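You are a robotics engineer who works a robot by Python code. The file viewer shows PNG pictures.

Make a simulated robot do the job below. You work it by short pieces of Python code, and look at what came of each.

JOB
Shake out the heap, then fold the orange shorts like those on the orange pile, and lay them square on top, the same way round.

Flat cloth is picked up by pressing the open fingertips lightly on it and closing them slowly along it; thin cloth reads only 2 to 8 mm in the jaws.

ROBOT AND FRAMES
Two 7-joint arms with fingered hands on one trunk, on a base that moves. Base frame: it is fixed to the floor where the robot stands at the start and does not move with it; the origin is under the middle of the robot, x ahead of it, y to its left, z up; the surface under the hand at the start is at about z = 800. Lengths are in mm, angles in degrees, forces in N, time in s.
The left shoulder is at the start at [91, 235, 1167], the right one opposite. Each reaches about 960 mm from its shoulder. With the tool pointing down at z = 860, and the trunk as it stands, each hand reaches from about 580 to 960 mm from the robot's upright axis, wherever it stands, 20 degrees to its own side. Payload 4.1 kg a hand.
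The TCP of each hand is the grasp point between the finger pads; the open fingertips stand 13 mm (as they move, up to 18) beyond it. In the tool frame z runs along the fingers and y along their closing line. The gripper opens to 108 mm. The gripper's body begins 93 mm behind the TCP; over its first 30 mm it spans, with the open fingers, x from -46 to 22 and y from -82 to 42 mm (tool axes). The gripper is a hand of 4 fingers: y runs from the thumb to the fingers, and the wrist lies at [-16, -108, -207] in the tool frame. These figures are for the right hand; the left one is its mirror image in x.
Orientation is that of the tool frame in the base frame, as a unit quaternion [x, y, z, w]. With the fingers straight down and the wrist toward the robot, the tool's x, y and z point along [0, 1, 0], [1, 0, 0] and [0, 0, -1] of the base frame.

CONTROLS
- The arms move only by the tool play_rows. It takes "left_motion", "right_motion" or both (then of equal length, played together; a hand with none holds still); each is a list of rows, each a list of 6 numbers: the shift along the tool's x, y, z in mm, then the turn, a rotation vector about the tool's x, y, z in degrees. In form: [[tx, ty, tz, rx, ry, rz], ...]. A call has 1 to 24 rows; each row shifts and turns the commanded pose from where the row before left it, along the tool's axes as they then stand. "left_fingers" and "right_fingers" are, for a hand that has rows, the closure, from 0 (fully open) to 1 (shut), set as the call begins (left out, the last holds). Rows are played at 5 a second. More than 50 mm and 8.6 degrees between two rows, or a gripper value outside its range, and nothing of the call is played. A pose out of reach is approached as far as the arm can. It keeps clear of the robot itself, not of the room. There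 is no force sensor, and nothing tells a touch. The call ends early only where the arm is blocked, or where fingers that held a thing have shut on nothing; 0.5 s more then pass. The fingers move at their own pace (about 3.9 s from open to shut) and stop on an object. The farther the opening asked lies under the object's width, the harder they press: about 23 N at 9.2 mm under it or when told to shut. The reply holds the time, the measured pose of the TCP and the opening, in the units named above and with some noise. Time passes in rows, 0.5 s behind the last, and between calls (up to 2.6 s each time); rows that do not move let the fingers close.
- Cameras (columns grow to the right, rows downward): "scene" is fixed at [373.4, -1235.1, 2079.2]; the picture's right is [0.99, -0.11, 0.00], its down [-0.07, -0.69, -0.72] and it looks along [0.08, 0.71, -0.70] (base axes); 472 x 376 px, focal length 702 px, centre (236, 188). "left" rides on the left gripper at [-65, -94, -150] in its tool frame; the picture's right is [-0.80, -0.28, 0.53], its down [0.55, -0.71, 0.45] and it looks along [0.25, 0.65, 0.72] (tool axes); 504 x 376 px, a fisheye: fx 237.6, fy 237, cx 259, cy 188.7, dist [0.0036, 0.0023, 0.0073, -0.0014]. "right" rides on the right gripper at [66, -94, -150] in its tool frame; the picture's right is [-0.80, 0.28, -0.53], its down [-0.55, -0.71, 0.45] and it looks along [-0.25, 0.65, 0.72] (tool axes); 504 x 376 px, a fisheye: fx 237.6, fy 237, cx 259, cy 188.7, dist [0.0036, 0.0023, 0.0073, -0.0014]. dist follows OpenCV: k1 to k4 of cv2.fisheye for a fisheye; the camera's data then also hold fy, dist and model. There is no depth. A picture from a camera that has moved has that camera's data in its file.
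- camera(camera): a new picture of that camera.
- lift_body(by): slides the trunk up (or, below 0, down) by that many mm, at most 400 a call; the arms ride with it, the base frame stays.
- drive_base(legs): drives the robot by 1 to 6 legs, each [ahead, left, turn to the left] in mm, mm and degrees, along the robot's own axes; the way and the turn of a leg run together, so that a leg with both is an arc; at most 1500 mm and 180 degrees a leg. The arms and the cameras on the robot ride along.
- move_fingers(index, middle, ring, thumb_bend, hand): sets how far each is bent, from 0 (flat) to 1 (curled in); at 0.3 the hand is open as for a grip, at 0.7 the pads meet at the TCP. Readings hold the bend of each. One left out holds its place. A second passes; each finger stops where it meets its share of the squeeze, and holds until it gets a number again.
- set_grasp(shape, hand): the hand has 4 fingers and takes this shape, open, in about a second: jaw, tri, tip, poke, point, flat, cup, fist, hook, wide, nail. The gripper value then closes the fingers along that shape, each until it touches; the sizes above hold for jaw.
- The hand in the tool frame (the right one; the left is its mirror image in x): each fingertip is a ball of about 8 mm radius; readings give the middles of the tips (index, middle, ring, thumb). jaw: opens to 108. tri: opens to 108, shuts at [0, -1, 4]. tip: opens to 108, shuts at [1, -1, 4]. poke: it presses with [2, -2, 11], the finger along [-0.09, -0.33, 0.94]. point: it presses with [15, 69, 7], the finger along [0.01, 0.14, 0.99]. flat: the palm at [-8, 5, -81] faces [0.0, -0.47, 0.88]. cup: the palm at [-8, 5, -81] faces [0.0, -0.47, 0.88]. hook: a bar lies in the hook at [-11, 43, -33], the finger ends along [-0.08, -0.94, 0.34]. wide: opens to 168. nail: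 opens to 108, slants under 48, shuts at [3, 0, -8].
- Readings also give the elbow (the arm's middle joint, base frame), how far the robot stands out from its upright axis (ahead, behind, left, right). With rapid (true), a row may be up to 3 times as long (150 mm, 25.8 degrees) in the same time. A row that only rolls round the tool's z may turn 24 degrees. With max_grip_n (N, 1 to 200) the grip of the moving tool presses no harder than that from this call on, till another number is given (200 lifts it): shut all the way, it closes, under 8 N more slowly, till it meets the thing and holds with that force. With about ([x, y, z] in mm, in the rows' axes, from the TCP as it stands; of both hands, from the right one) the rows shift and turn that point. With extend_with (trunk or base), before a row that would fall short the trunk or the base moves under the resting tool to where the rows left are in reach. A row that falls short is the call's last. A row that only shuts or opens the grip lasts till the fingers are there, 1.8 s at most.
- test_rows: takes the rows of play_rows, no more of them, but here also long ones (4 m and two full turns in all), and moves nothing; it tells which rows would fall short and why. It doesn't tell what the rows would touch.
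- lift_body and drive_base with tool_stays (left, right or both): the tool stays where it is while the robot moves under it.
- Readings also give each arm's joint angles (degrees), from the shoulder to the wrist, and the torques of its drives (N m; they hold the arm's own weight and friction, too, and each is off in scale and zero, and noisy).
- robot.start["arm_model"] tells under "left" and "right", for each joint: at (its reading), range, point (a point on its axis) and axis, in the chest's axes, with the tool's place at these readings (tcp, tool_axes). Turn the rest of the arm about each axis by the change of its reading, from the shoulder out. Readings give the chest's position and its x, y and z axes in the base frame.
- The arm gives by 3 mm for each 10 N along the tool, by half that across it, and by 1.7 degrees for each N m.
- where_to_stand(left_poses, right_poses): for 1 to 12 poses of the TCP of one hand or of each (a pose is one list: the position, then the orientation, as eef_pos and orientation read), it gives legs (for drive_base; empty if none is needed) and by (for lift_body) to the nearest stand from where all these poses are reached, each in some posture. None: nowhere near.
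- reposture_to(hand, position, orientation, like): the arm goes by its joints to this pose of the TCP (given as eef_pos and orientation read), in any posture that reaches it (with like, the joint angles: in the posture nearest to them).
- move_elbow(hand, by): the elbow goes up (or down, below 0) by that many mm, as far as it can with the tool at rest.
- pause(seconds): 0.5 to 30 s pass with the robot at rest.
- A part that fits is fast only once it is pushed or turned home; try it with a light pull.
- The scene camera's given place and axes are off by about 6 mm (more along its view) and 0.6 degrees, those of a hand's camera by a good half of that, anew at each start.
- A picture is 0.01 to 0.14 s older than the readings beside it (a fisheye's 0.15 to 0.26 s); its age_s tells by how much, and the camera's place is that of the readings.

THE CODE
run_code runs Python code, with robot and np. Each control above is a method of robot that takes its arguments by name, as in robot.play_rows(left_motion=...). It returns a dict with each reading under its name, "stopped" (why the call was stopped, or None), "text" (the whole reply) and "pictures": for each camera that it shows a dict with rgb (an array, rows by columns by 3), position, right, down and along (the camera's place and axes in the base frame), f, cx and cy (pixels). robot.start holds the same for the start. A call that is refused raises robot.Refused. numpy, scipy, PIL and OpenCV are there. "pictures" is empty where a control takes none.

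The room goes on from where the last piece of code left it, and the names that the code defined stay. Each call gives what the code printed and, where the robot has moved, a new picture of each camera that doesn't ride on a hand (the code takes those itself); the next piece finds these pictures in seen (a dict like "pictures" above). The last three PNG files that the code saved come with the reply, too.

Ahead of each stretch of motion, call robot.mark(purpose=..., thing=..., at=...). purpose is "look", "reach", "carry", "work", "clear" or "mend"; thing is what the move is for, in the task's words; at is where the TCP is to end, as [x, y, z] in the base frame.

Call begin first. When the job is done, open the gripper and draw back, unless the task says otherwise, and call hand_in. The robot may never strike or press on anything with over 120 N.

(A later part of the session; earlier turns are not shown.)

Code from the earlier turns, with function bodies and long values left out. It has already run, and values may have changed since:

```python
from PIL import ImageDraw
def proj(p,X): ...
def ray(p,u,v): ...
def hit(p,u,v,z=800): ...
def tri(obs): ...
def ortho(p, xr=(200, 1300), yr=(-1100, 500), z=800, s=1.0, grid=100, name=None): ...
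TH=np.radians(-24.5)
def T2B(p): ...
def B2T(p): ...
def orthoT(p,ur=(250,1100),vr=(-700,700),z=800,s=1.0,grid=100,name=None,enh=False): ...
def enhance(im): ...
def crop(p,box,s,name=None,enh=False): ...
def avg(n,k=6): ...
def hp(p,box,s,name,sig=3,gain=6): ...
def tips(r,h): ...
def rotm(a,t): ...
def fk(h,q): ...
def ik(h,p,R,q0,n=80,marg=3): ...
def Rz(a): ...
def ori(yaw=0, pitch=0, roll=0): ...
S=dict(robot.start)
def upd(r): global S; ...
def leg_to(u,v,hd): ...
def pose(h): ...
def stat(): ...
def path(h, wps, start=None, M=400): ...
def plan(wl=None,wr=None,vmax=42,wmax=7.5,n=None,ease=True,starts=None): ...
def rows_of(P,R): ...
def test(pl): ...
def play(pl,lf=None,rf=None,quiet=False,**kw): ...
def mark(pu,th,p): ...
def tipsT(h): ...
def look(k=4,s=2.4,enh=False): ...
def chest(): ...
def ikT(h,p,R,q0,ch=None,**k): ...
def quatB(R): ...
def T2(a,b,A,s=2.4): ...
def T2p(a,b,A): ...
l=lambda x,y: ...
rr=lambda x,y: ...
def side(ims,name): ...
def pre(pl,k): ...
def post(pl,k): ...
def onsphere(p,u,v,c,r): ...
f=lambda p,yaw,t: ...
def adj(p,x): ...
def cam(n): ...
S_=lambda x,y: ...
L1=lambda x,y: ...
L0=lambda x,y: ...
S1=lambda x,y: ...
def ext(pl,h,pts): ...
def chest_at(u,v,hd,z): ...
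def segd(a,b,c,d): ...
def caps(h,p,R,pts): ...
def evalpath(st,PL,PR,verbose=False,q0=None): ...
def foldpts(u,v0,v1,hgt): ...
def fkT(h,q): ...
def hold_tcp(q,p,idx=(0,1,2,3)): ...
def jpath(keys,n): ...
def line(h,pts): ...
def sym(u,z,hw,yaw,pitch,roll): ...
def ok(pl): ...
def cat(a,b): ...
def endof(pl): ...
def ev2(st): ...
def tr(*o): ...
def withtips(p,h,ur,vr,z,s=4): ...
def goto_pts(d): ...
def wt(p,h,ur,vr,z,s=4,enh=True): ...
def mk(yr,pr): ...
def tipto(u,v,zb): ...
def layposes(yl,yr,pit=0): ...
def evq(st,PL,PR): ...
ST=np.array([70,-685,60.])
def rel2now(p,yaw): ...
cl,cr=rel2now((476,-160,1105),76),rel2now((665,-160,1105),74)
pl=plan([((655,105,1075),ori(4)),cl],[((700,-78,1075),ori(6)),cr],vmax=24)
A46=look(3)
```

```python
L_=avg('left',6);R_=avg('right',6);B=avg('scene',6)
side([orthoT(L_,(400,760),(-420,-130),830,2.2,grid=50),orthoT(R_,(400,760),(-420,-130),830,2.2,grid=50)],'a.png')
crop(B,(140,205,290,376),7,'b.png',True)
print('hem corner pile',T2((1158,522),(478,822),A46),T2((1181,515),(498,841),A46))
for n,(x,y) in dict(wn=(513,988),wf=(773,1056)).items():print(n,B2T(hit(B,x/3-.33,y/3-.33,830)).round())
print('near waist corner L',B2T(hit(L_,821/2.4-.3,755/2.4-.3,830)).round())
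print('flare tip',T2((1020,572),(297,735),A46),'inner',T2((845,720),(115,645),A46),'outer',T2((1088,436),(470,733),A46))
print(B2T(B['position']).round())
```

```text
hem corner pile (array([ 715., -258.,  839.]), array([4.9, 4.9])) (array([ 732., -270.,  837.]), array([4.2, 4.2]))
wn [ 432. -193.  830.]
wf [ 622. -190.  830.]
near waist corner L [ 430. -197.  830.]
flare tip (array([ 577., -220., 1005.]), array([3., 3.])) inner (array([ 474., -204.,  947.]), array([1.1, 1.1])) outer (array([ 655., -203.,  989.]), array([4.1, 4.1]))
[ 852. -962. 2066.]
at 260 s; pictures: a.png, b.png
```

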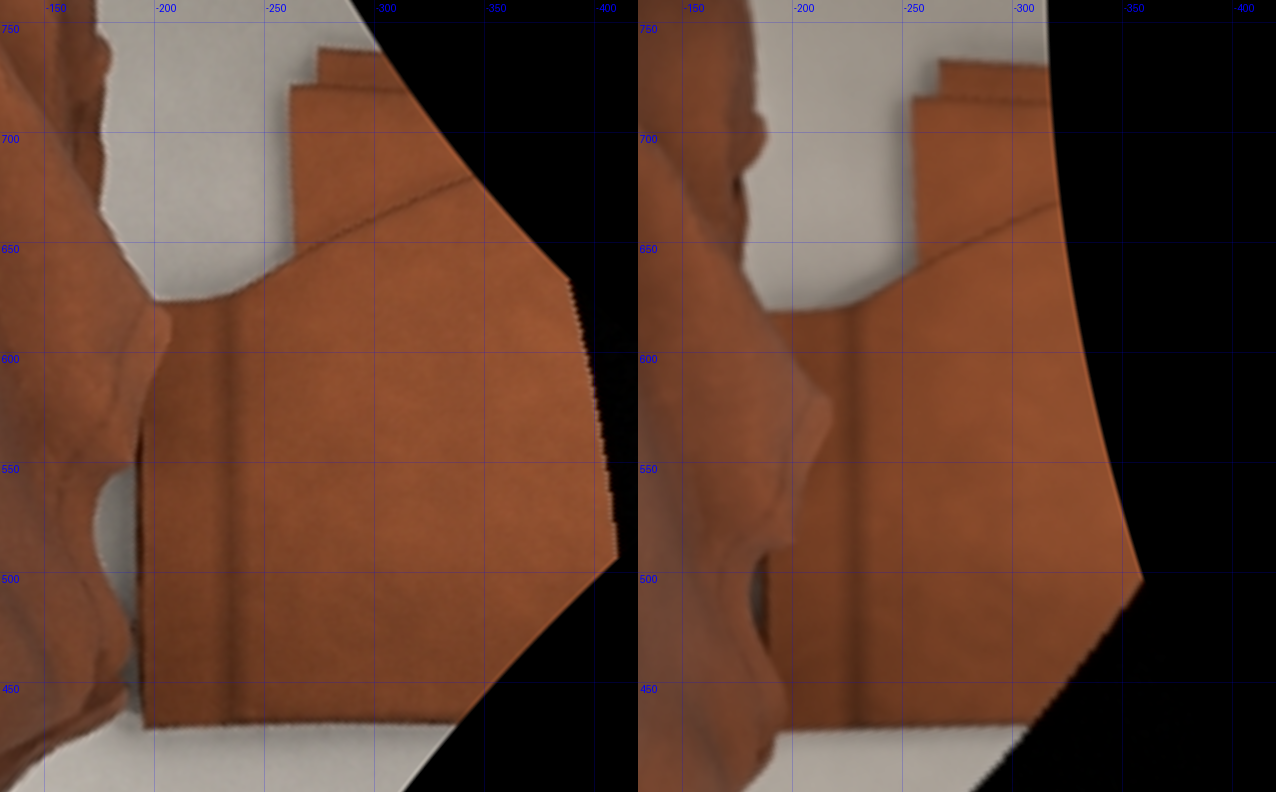

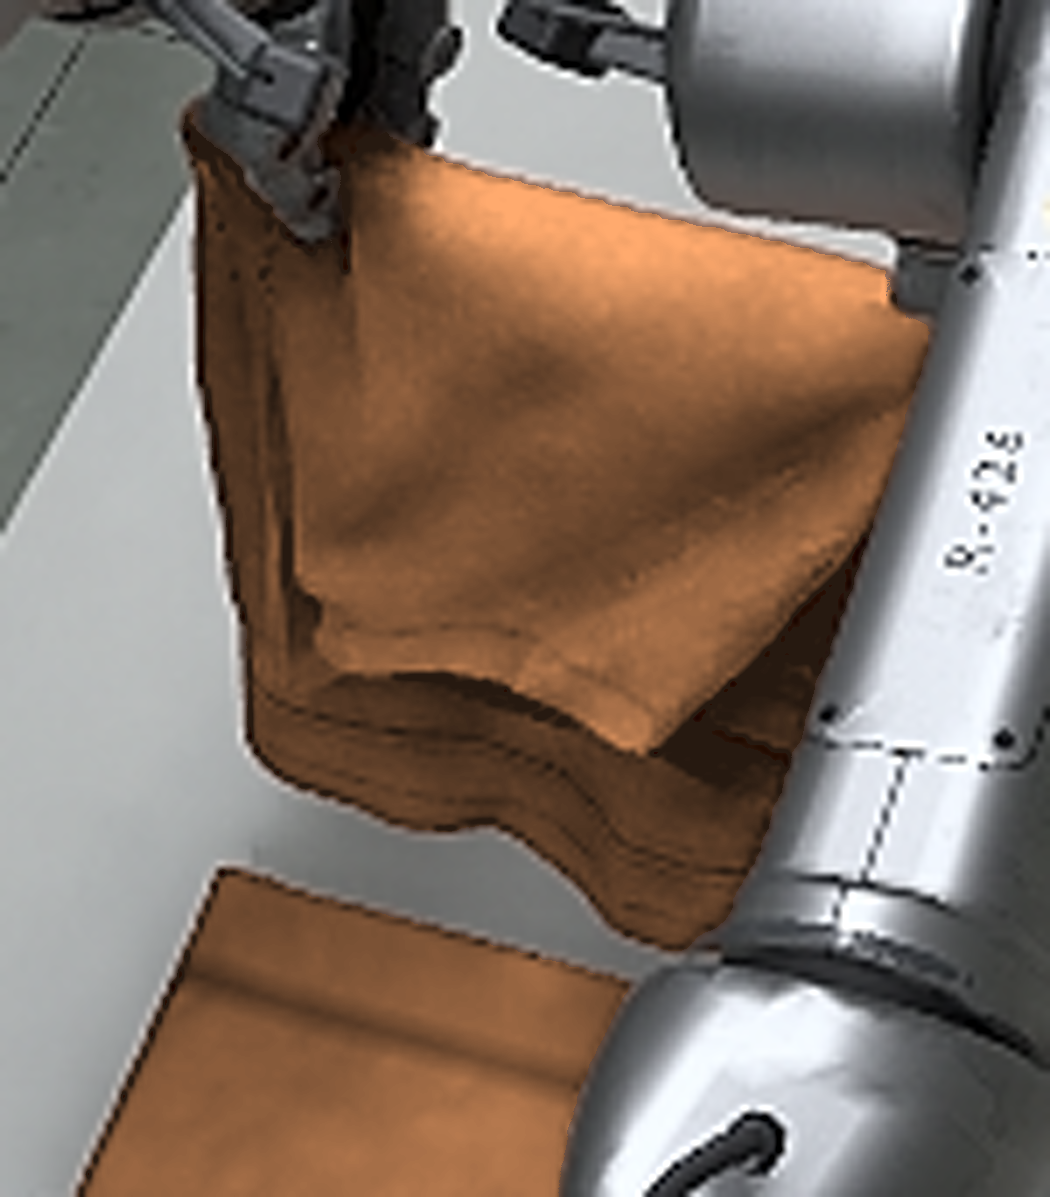

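```python
def laypath(v0,yl,yr,pe):
    pts=[((v0-147)/2+8,1085),(v0,1052),(-150,992),(-205,938),(-300,885),(-380,862),(-412,856)]
    pit=[4,8,10,10,pe,pe,pe];f=[.5,1,1,1,1,1,1]
    WL=[((471+8*k,v,z),ori(76+(yl-76)*k,p)) for (v,z),p,k in zip(pts,pit,f)]
    WR=[((660+8*k,v,z),ori(74+(yr-74)*k,p)) for (v,z),p,k in zip(pts,pit,f)]
    return WL,WR
for a in[(-95,78,72,10),(-95,78,68,5),(-110,76,70,5),(-95,82,76,12)]:
    WL,WR=laypath(*a);pl=plan(WL,WR,vmax=26);print(a,len(pl['left'][0]),ok(pl))
```

```text
(-95, 78, 72, 10) 20 True
(-95, 78, 68, 5) 20 True
(-110, 76, 70, 5) 20 True
(-95, 82, 76, 12) 20 True
at 260 s; pictures: scene
```

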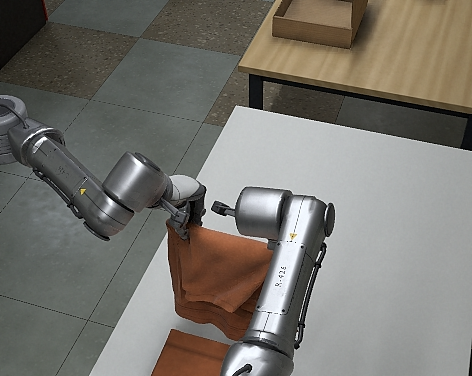

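```python
WL,WR=laypath(-95,82,76,12)
WL1=WL[:4]+[((479,-245,912),ori(82,11))];WR1=WR[:4]+[((668,-245,912),ori(76,11))]
pl=plan(WL1,WR1,vmax=22)
if ok(pl):
    mark('carry','folded orange shorts onto the orange pile',(479,-412,856))
    play(pl)
    A47=look(3)
```

```text
t 264.4 stopped None base [  69. -677.] 60.4 chest z 1252.5
left [ 479.2 -245.1  912.7] z [ 0.03  0.18 -0.98] y [0.14 0.97 0.18] w 0.0 q [72.9, 5.1, -88.8, 93.8, 30.3, -107.8, 124.3] elb [ 148. -214. 1132.]
right [ 667.5 -244.4  912.2] z [ 0.04  0.19 -0.98] y [0.24 0.95 0.19] w 0.0 q [46.6, 69.6, -56.3, 95.0, -124.4, 35.2, -148.1] elb [ 694. -709. 1190.]
at 264 s; pictures: scene, a.png, b.png, c.png
```

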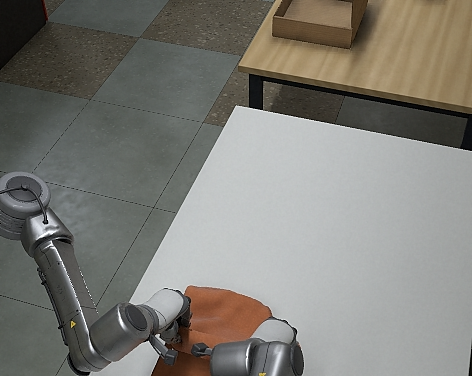

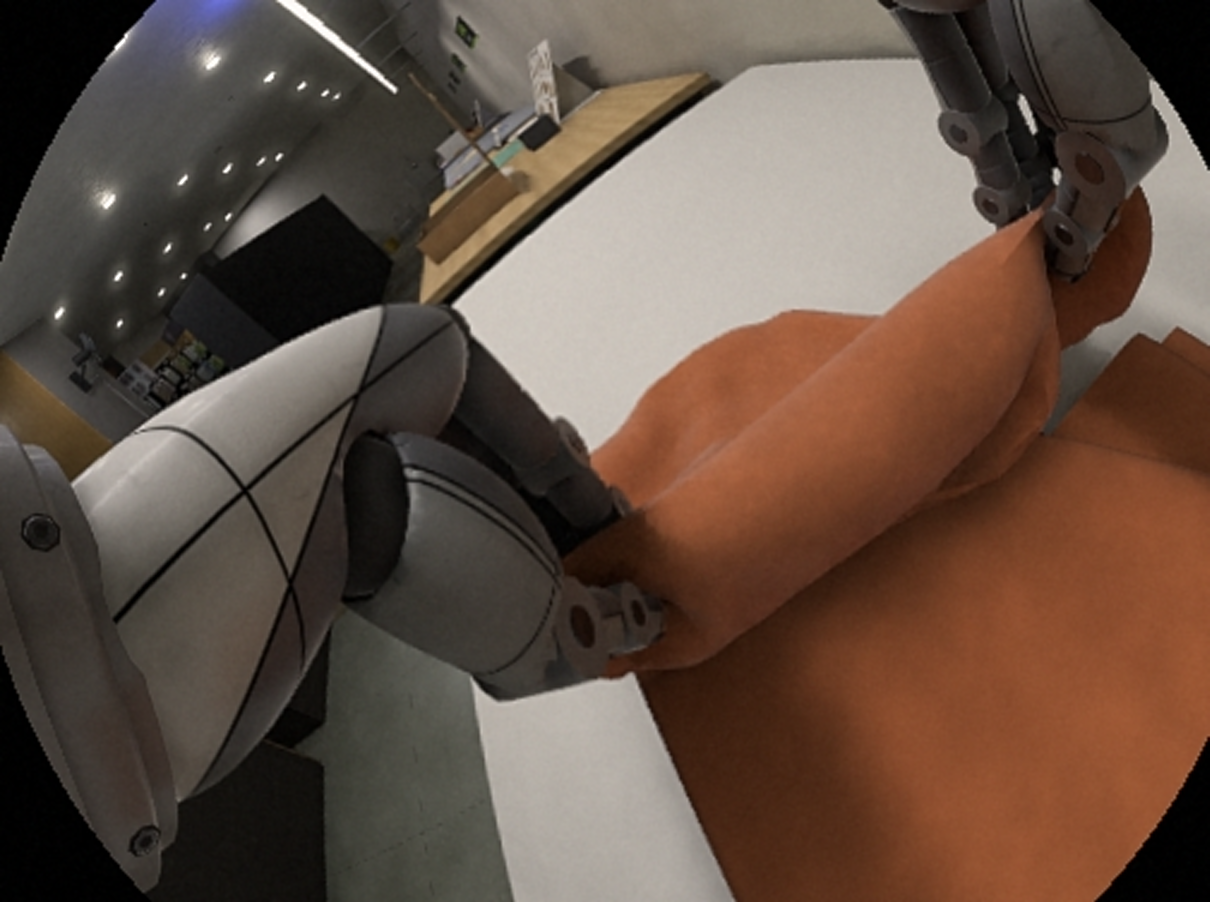

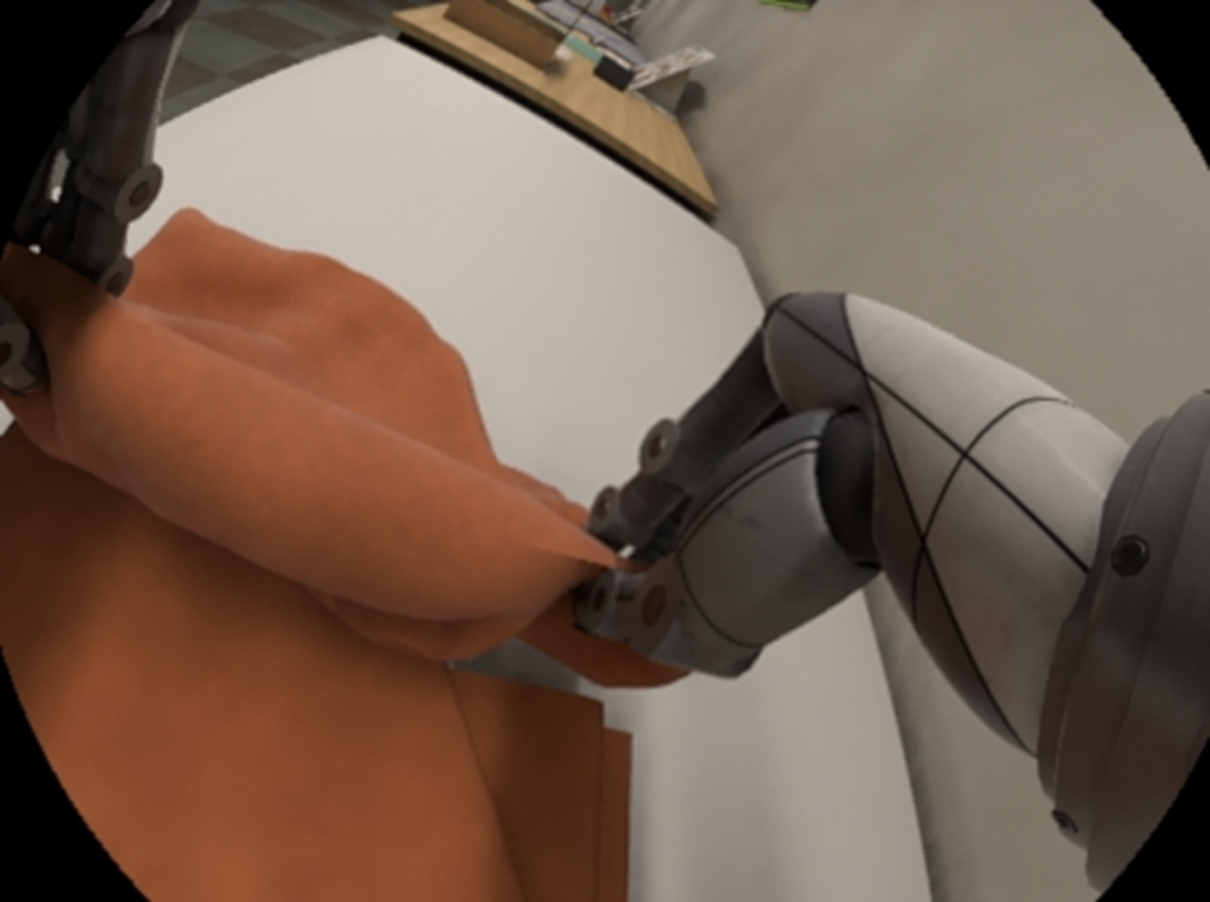

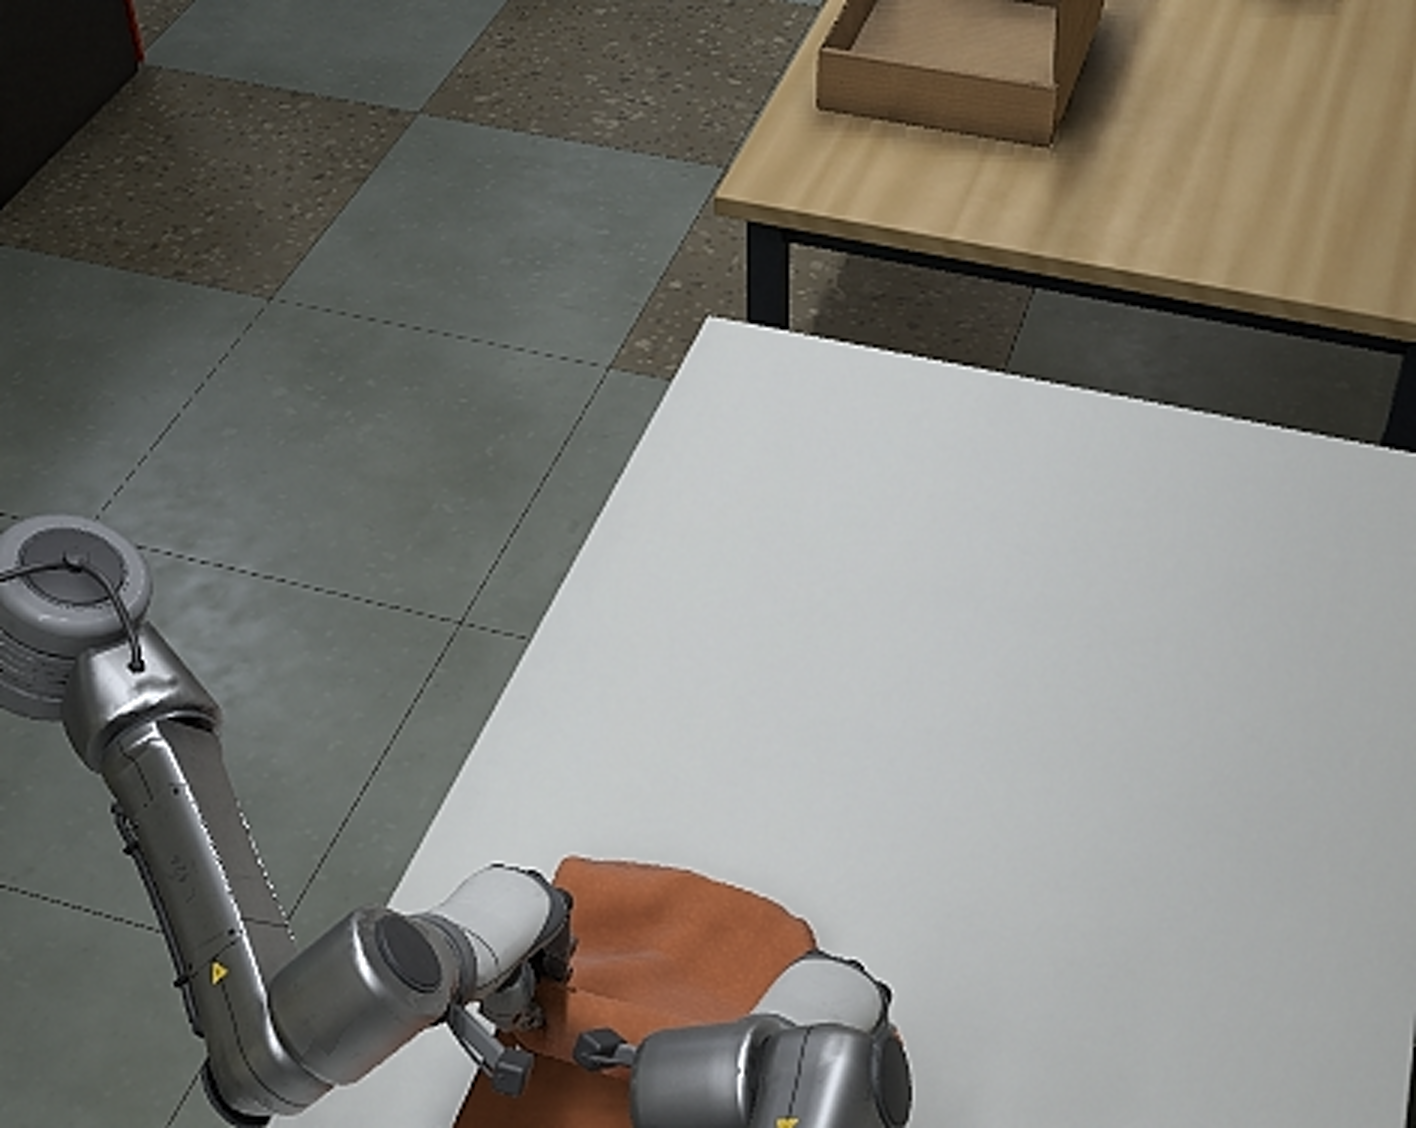

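```python
B=avg('scene',12);R_=avg('right',8);L_=avg('left',8)
crop(B,(160,270,310,376),8,'a.png',True)
crop(R_,(20,70,270,290),5,'b.png',True)
crop(L_,(230,90,490,290),5,'c.png',True)
print(tr((A47['scene'],569,858,3),(A47['right'],188,209,2.4)),tr((A47['scene'],806,922,3),(A47['right'],455,350,2.4),(A47['left'],792,311,2.4)))
```

```text
(array([434.7, -93. , 855.6]), array([2., 2.])) (array([613.1, -83.4, 836.8]), array([2.6, 5.3, 6.5]))
at 264 s; pictures: a.png, b.png, c.png
```

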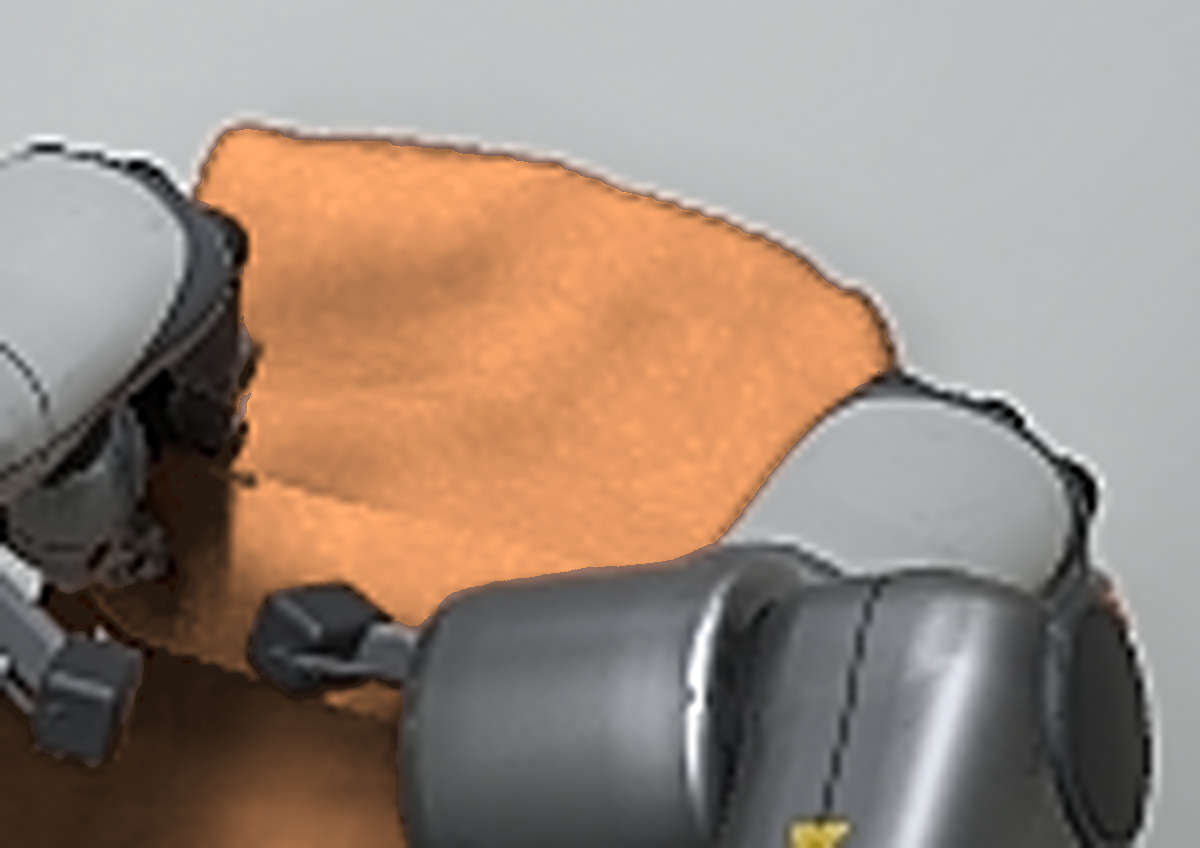

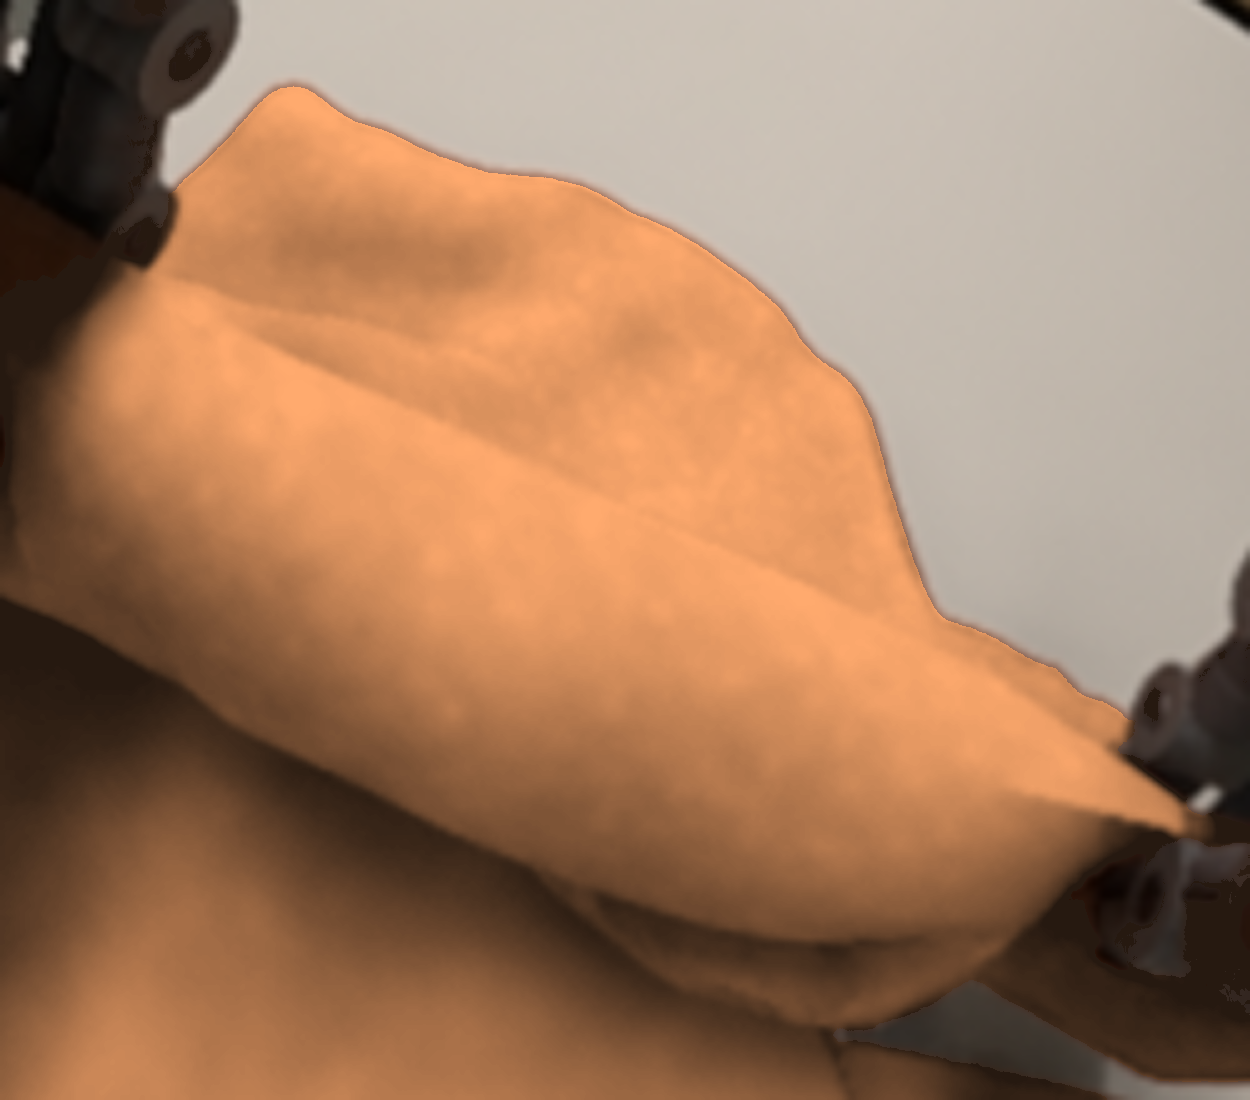

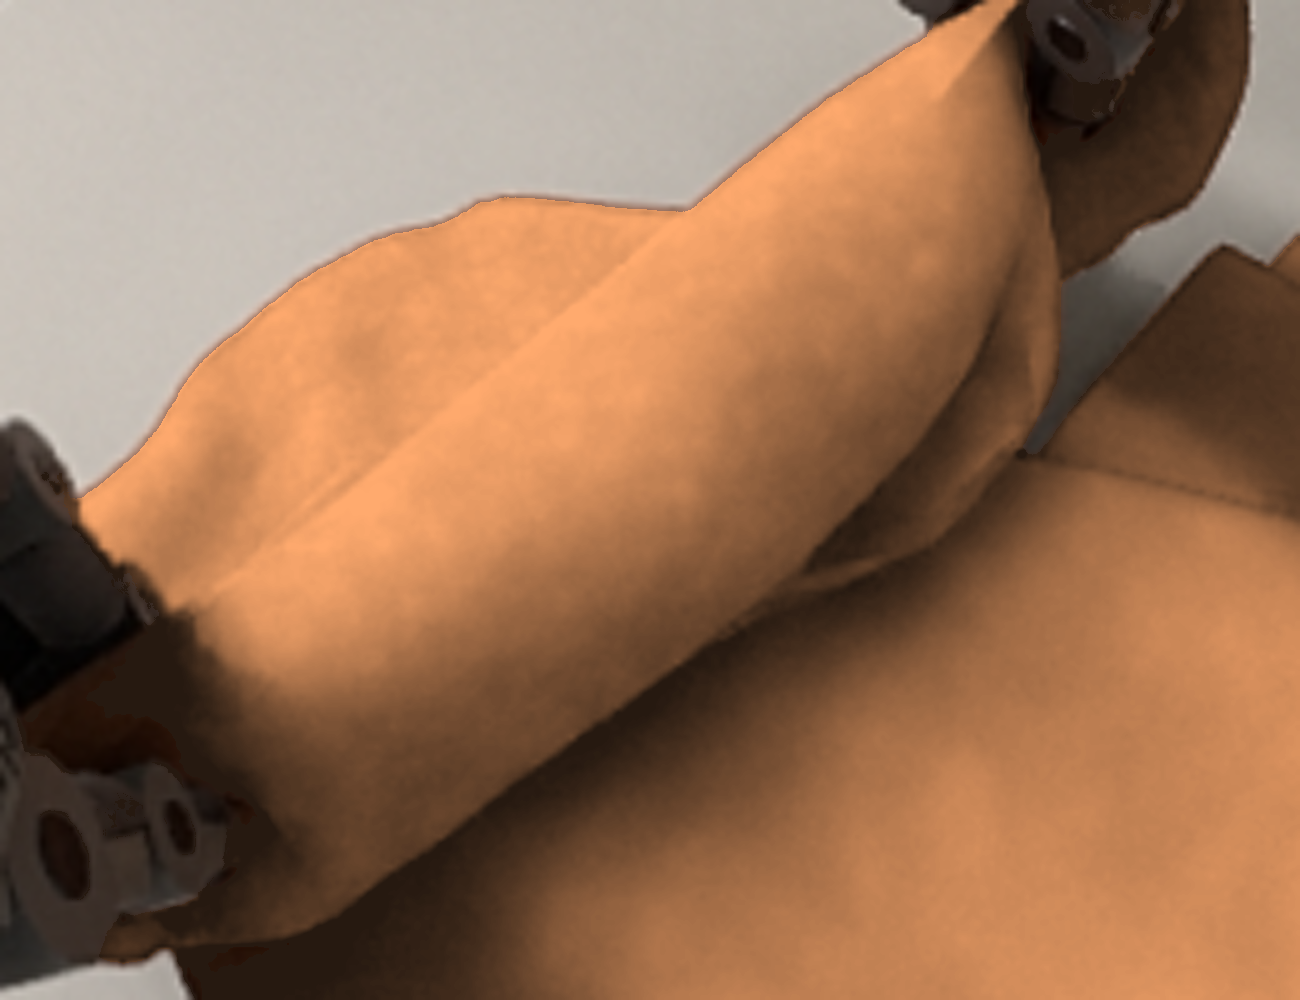

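```python
WL2=[((479,-305,888),ori(82,12)),((479,-370,868),ori(82,12)),((479,-408,860),ori(82,12))]
WR2=[((668,-305,888),ori(76,12)),((668,-370,868),ori(77,12)),((668,-408,860),ori(78,12))]
pl=plan(WL2,WR2,vmax=18)
if ok(pl):
    play(pl)
    A48=look(4)
```

```text
t 267.1 stopped None base [  69. -677.] 60.5 chest z 1252.4
left [ 479.4 -406.8  859.2] z [ 0.03  0.21 -0.98] y [0.13 0.97 0.21] w 0.0 q [75.0, -12.6, -100.5, 90.6, 39.5, -113.9, 143.8] elb [ 217. -308. 1120.]
right [ 666.8 -407.5  860.8] z [ 0.04  0.21 -0.98] y [0.21 0.95 0.21] w 0.0 q [24.2, 85.6, -50.9, 109.8, -137.4, 19.9, -137.4] elb [ 681. -838. 1223.]
at 267 s; pictures: scene, a.png, b.png, c.png
```

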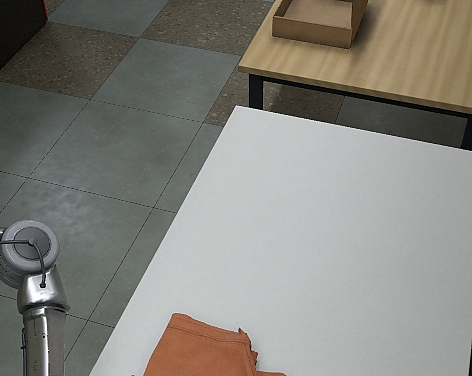

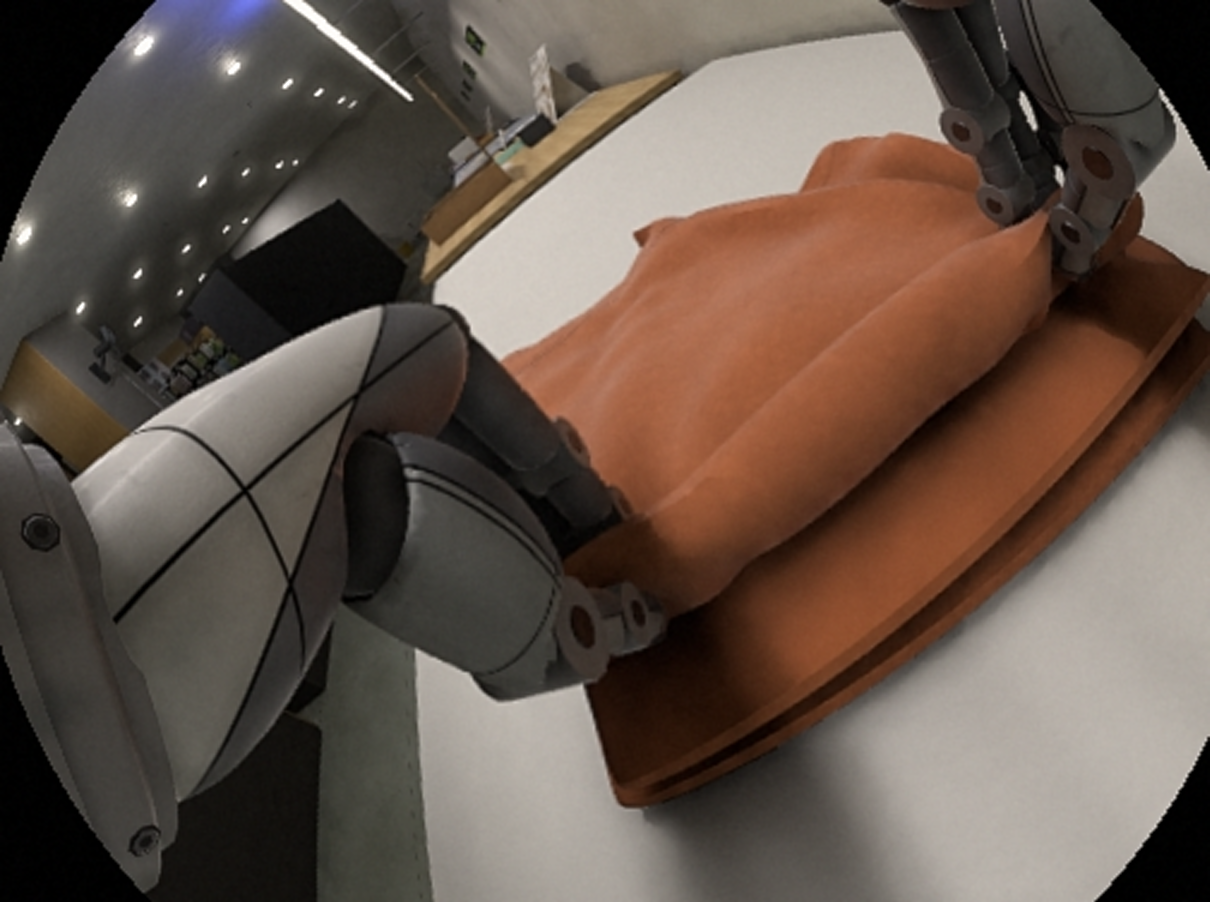

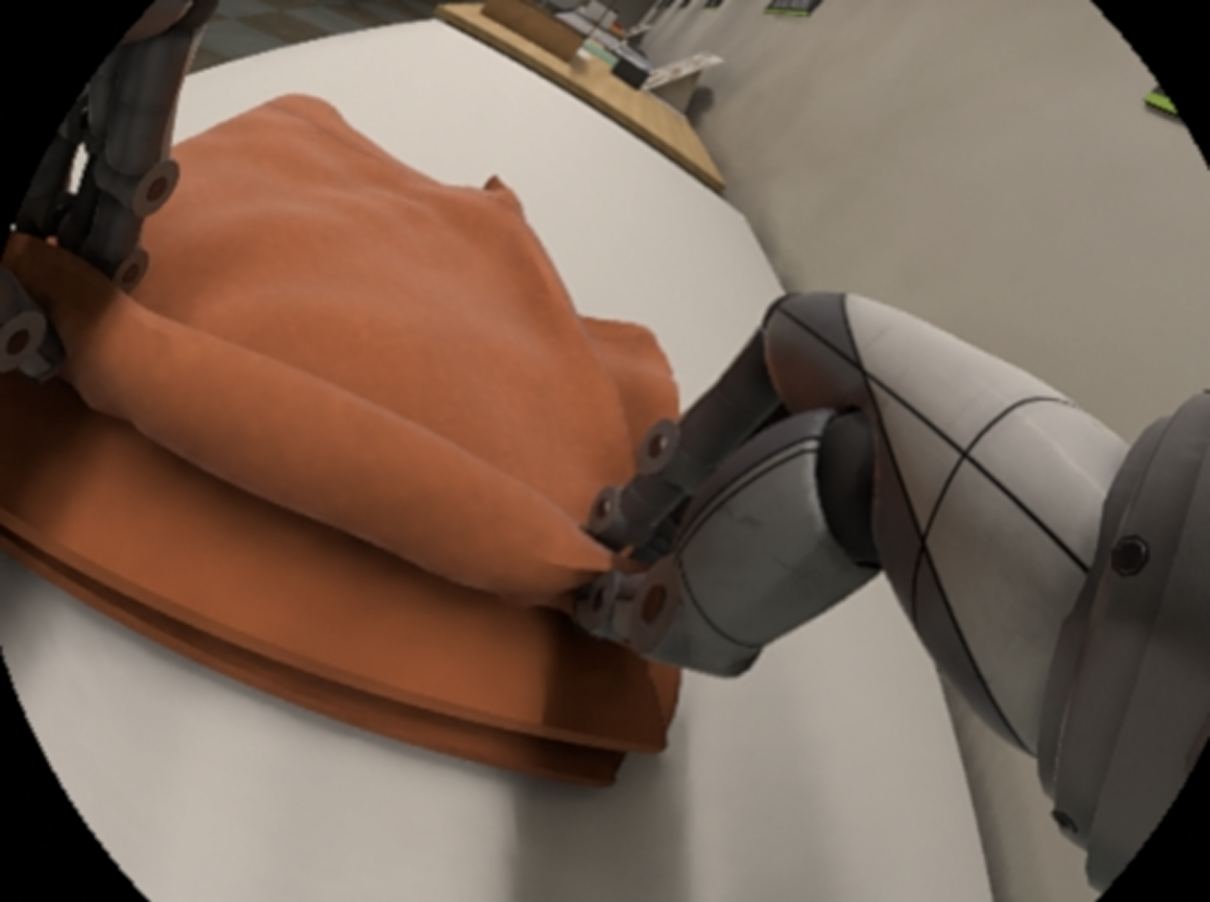

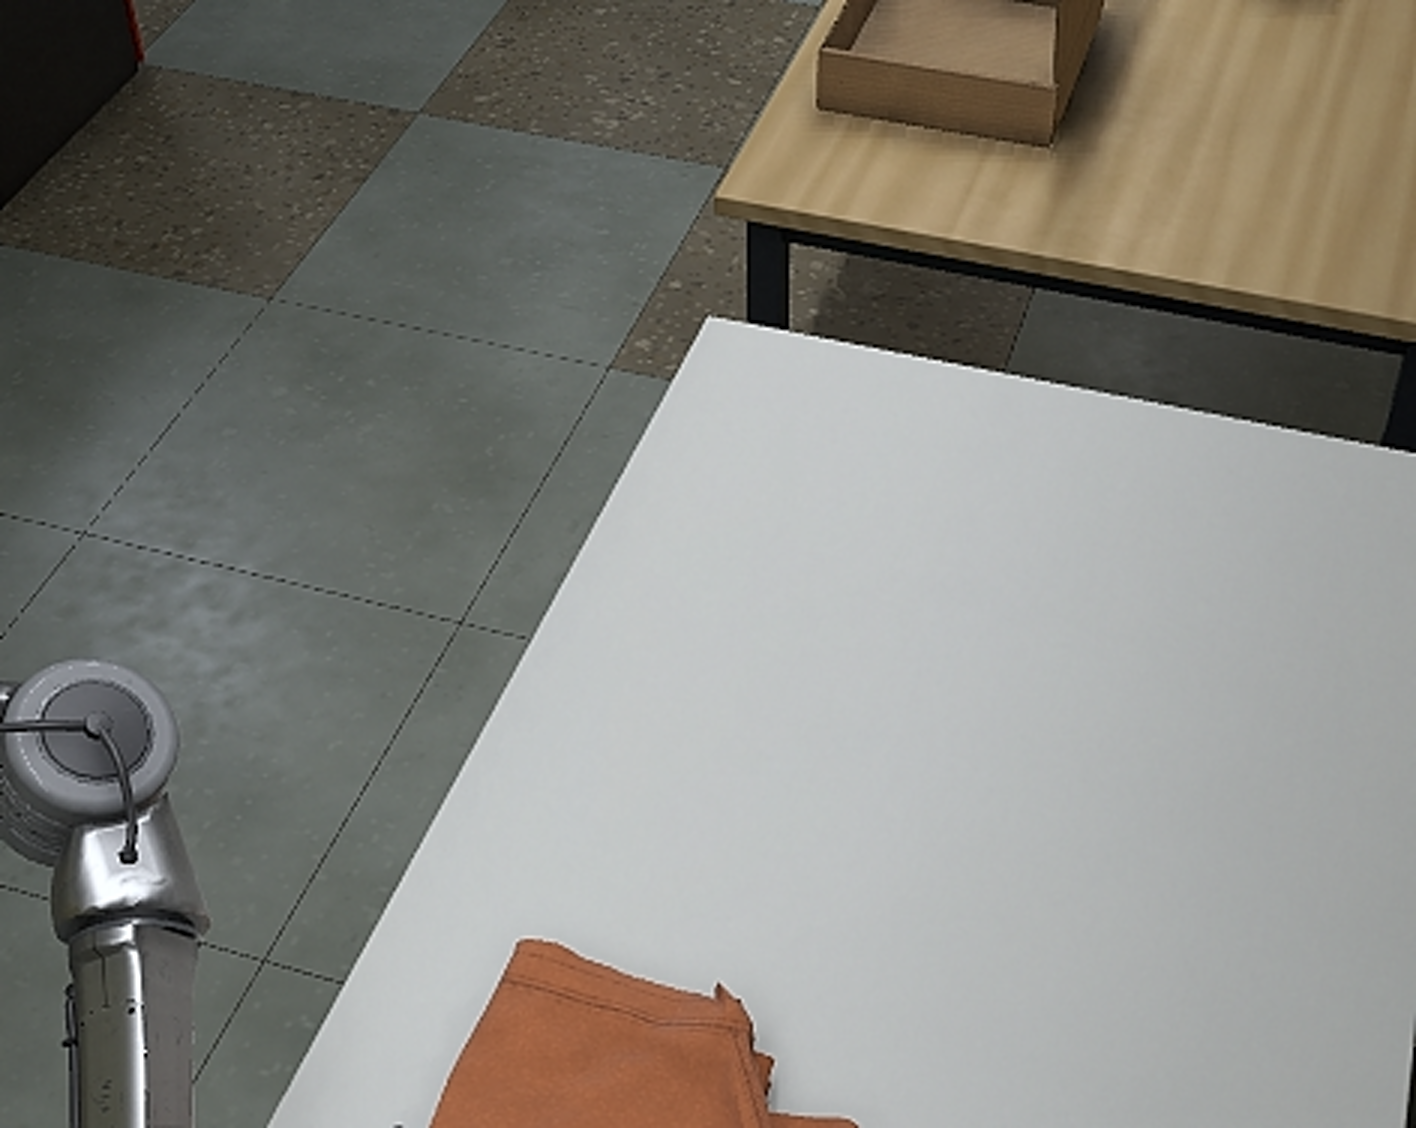

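```python
B=avg('scene',12);R_=avg('right',8);L_=avg('left',8)
def outline(I,ur,vr,s):
    D=ImageDraw.Draw(I);P=[(430,-191),(622,-190),(626,-230),(645,-258),(719,-257),(712,-459),(437,-459),(430,-191)]
    D.line([((vr[1]-v)*s,(ur[1]-u)*s) for u,v in P],fill=(0,255,0));return I
ur,vr=(380,780),(-500,-110)
side([outline(orthoT(p,ur,vr,z,1.7,grid=50),ur,vr,1.7) for p,z in((L_,830),(R_,830))],'a.png')
outline(orthoT(B,ur,vr,845,2.4,grid=50),ur,vr,2.4).save('b.png')
crop(B,(135,300,300,376),8,'c.png',True)
print('waist near',tr((A48['scene'],521,940,3),(A48['right'],285,95,2.4)))
print('waist far',tr((A48['scene'],719,984,3),(A48['right'],494,177,2.4),(A48['left'],635,234,2.4)))
print('hem outer',tr((A48['scene'],855,1122,3),(A48['right'],648,328,2.4),(A48['left'],890,135,2.4)))
print('pile nose far',T2((1207,275),(665,748),A48))
print('pile nose near',B2T(hit(L_,618/2.4,790/2.4,829)).round())
```

```text
waist near (array([ 425.1, -165.9,  847.9]), array([2.9, 2.9]))
waist far (array([ 574.5, -166.6,  862.2]), array([1.4, 2.2, 0.8]))
hem outer (array([ 698.3, -257.3,  864.3]), array([13.4, 15.9, 26.3]))
pile nose far (array([ 698., -463.,  843.]), array([2.9, 2.9]))
pile nose near [ 435. -461.  829.]
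at 267 s; pictures: a.png, b.png, c.png
```

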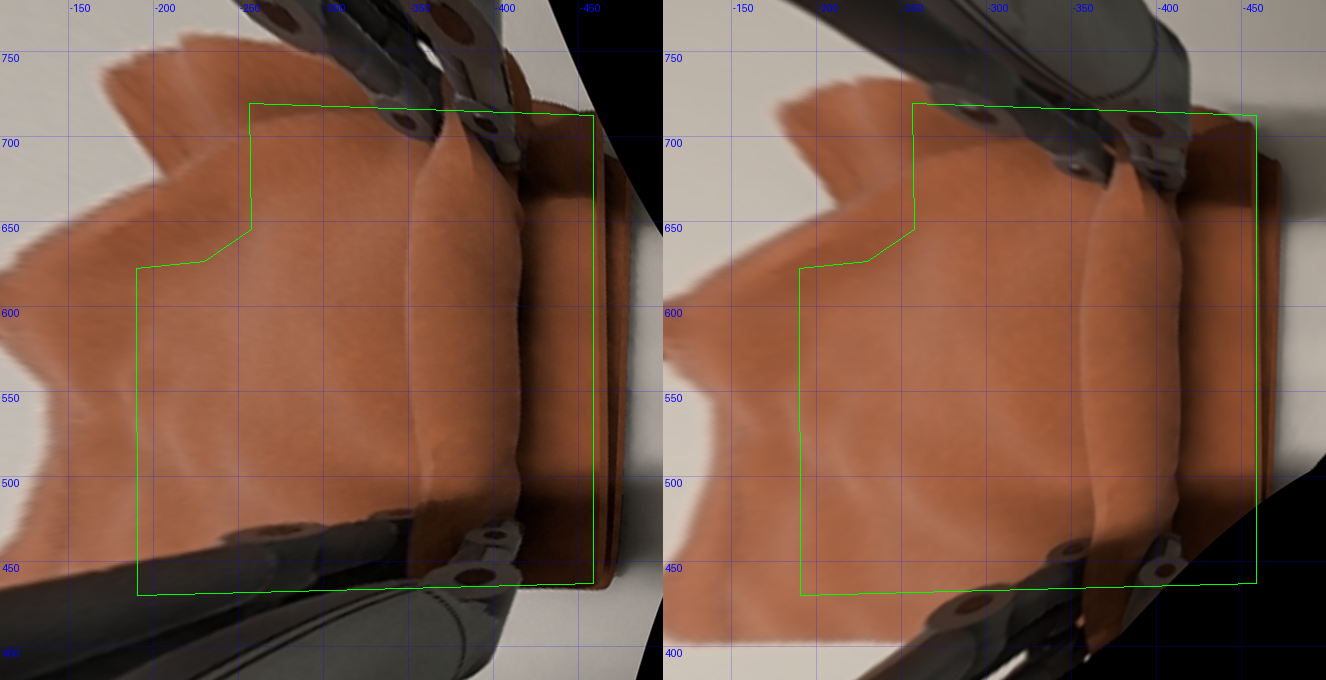

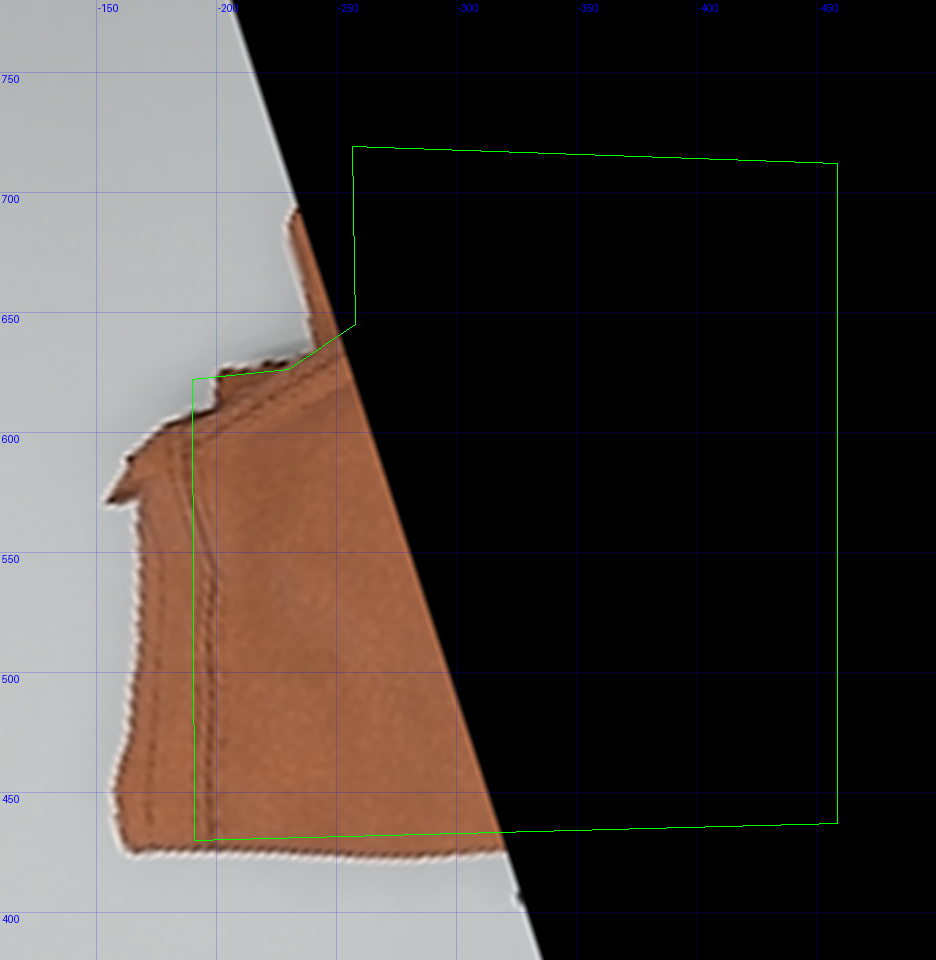

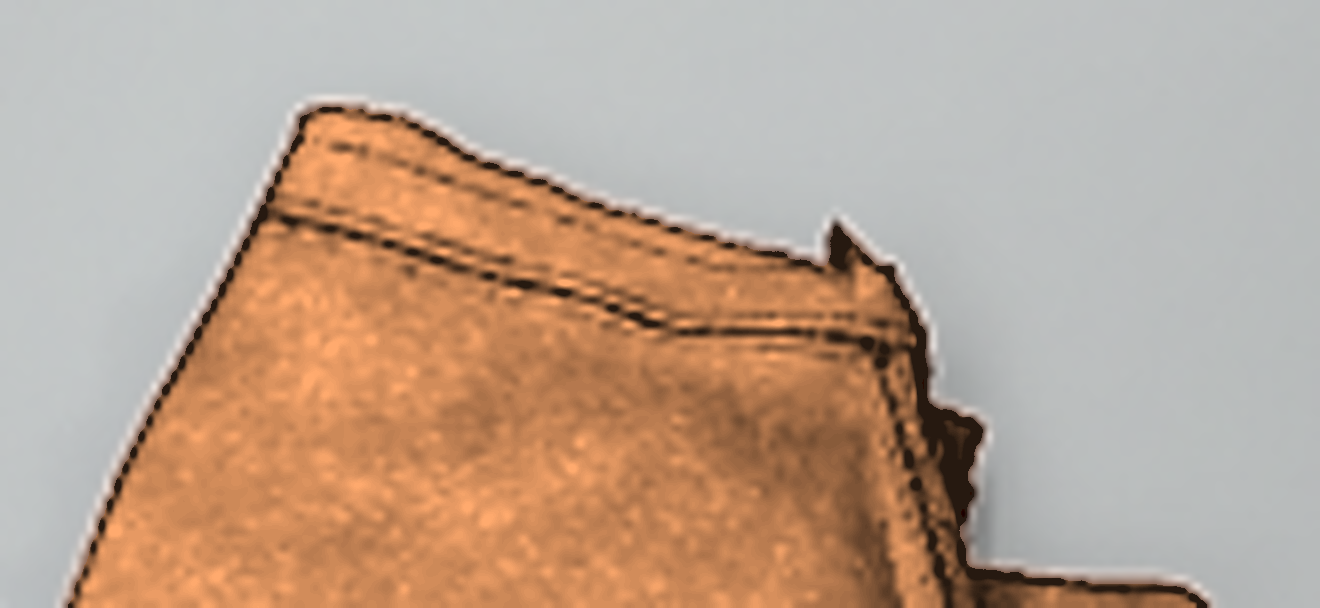

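```python
def fin(pl_,yl):
    p1=plan([((488,-428,859),ori(yl,pl_))],[((677,-428,859),ori(79,10))],vmax=10,n=4)
    p2=plan([((488,-446,864),ori(yl,pl_-3)),((488,-455,885),ori(yl,pl_-6)),((480,-440,960),ori(yl-4,-4))],[((677,-446,864),ori(79,8)),((677,-455,885),ori(78,5)),((680,-440,960),ori(74,0))],vmax=25,starts=endof(p1))
    return p1,p2
for a in[(10,82),(6,80),(3,78),(0,76)]:
    p1,p2=fin(*a);print(a,ok(p1),ok(cat(p1,p2)))
```

```text
TEST: left hand would fall short: row 5 (row 5: the arm would meet the robot's body; short by 13.0 mm and 2.0 degrees; another posture of the arm reaches the last pose; with extend_with the robot looks for a place from which the rows are in reach)
(10, 82) True False
(6, 80) True True
(3, 78) True True
(0, 76) True True
at 267 s; pictures: scene
```

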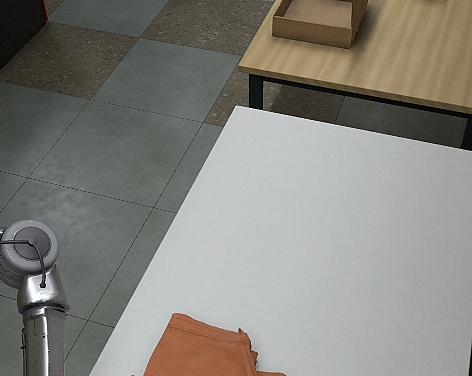

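```python
p1,p2=fin(5,80)
mark('carry','folded orange shorts onto the orange pile',(488,-428,859))
play(p1,quiet=True)
mark('clear','folded orange shorts',(488,-428,859))
z=[[0]*6]*6
upd(robot.play_rows(left_motion=z,right_motion=z,left_fingers=0.5,right_fingers=0.5));stat()
A49=look(4)
```

```text
t 271.3 stopped None base [  69. -677.] 60.5 chest z 1251.6
left [ 487.9 -428.9  858.4] z [ 0.02  0.08 -1.  ] y [0.17 0.98 0.09] w 53.7 q [77.7, -12.1, -98.7, 92.0, 44.7, -107.6, 143.3] elb [ 223. -303. 1136.]
right [ 677.6 -428.6  857.8] z [ 0.04  0.17 -0.98] y [0.18 0.97 0.17] w 54.0 q [29.1, 89.2, -59.6, 107.7, -129.5, 14.4, -144.5] elb [ 682. -839. 1247.]
at 271 s; pictures: scene, a.png, b.png, c.png
```

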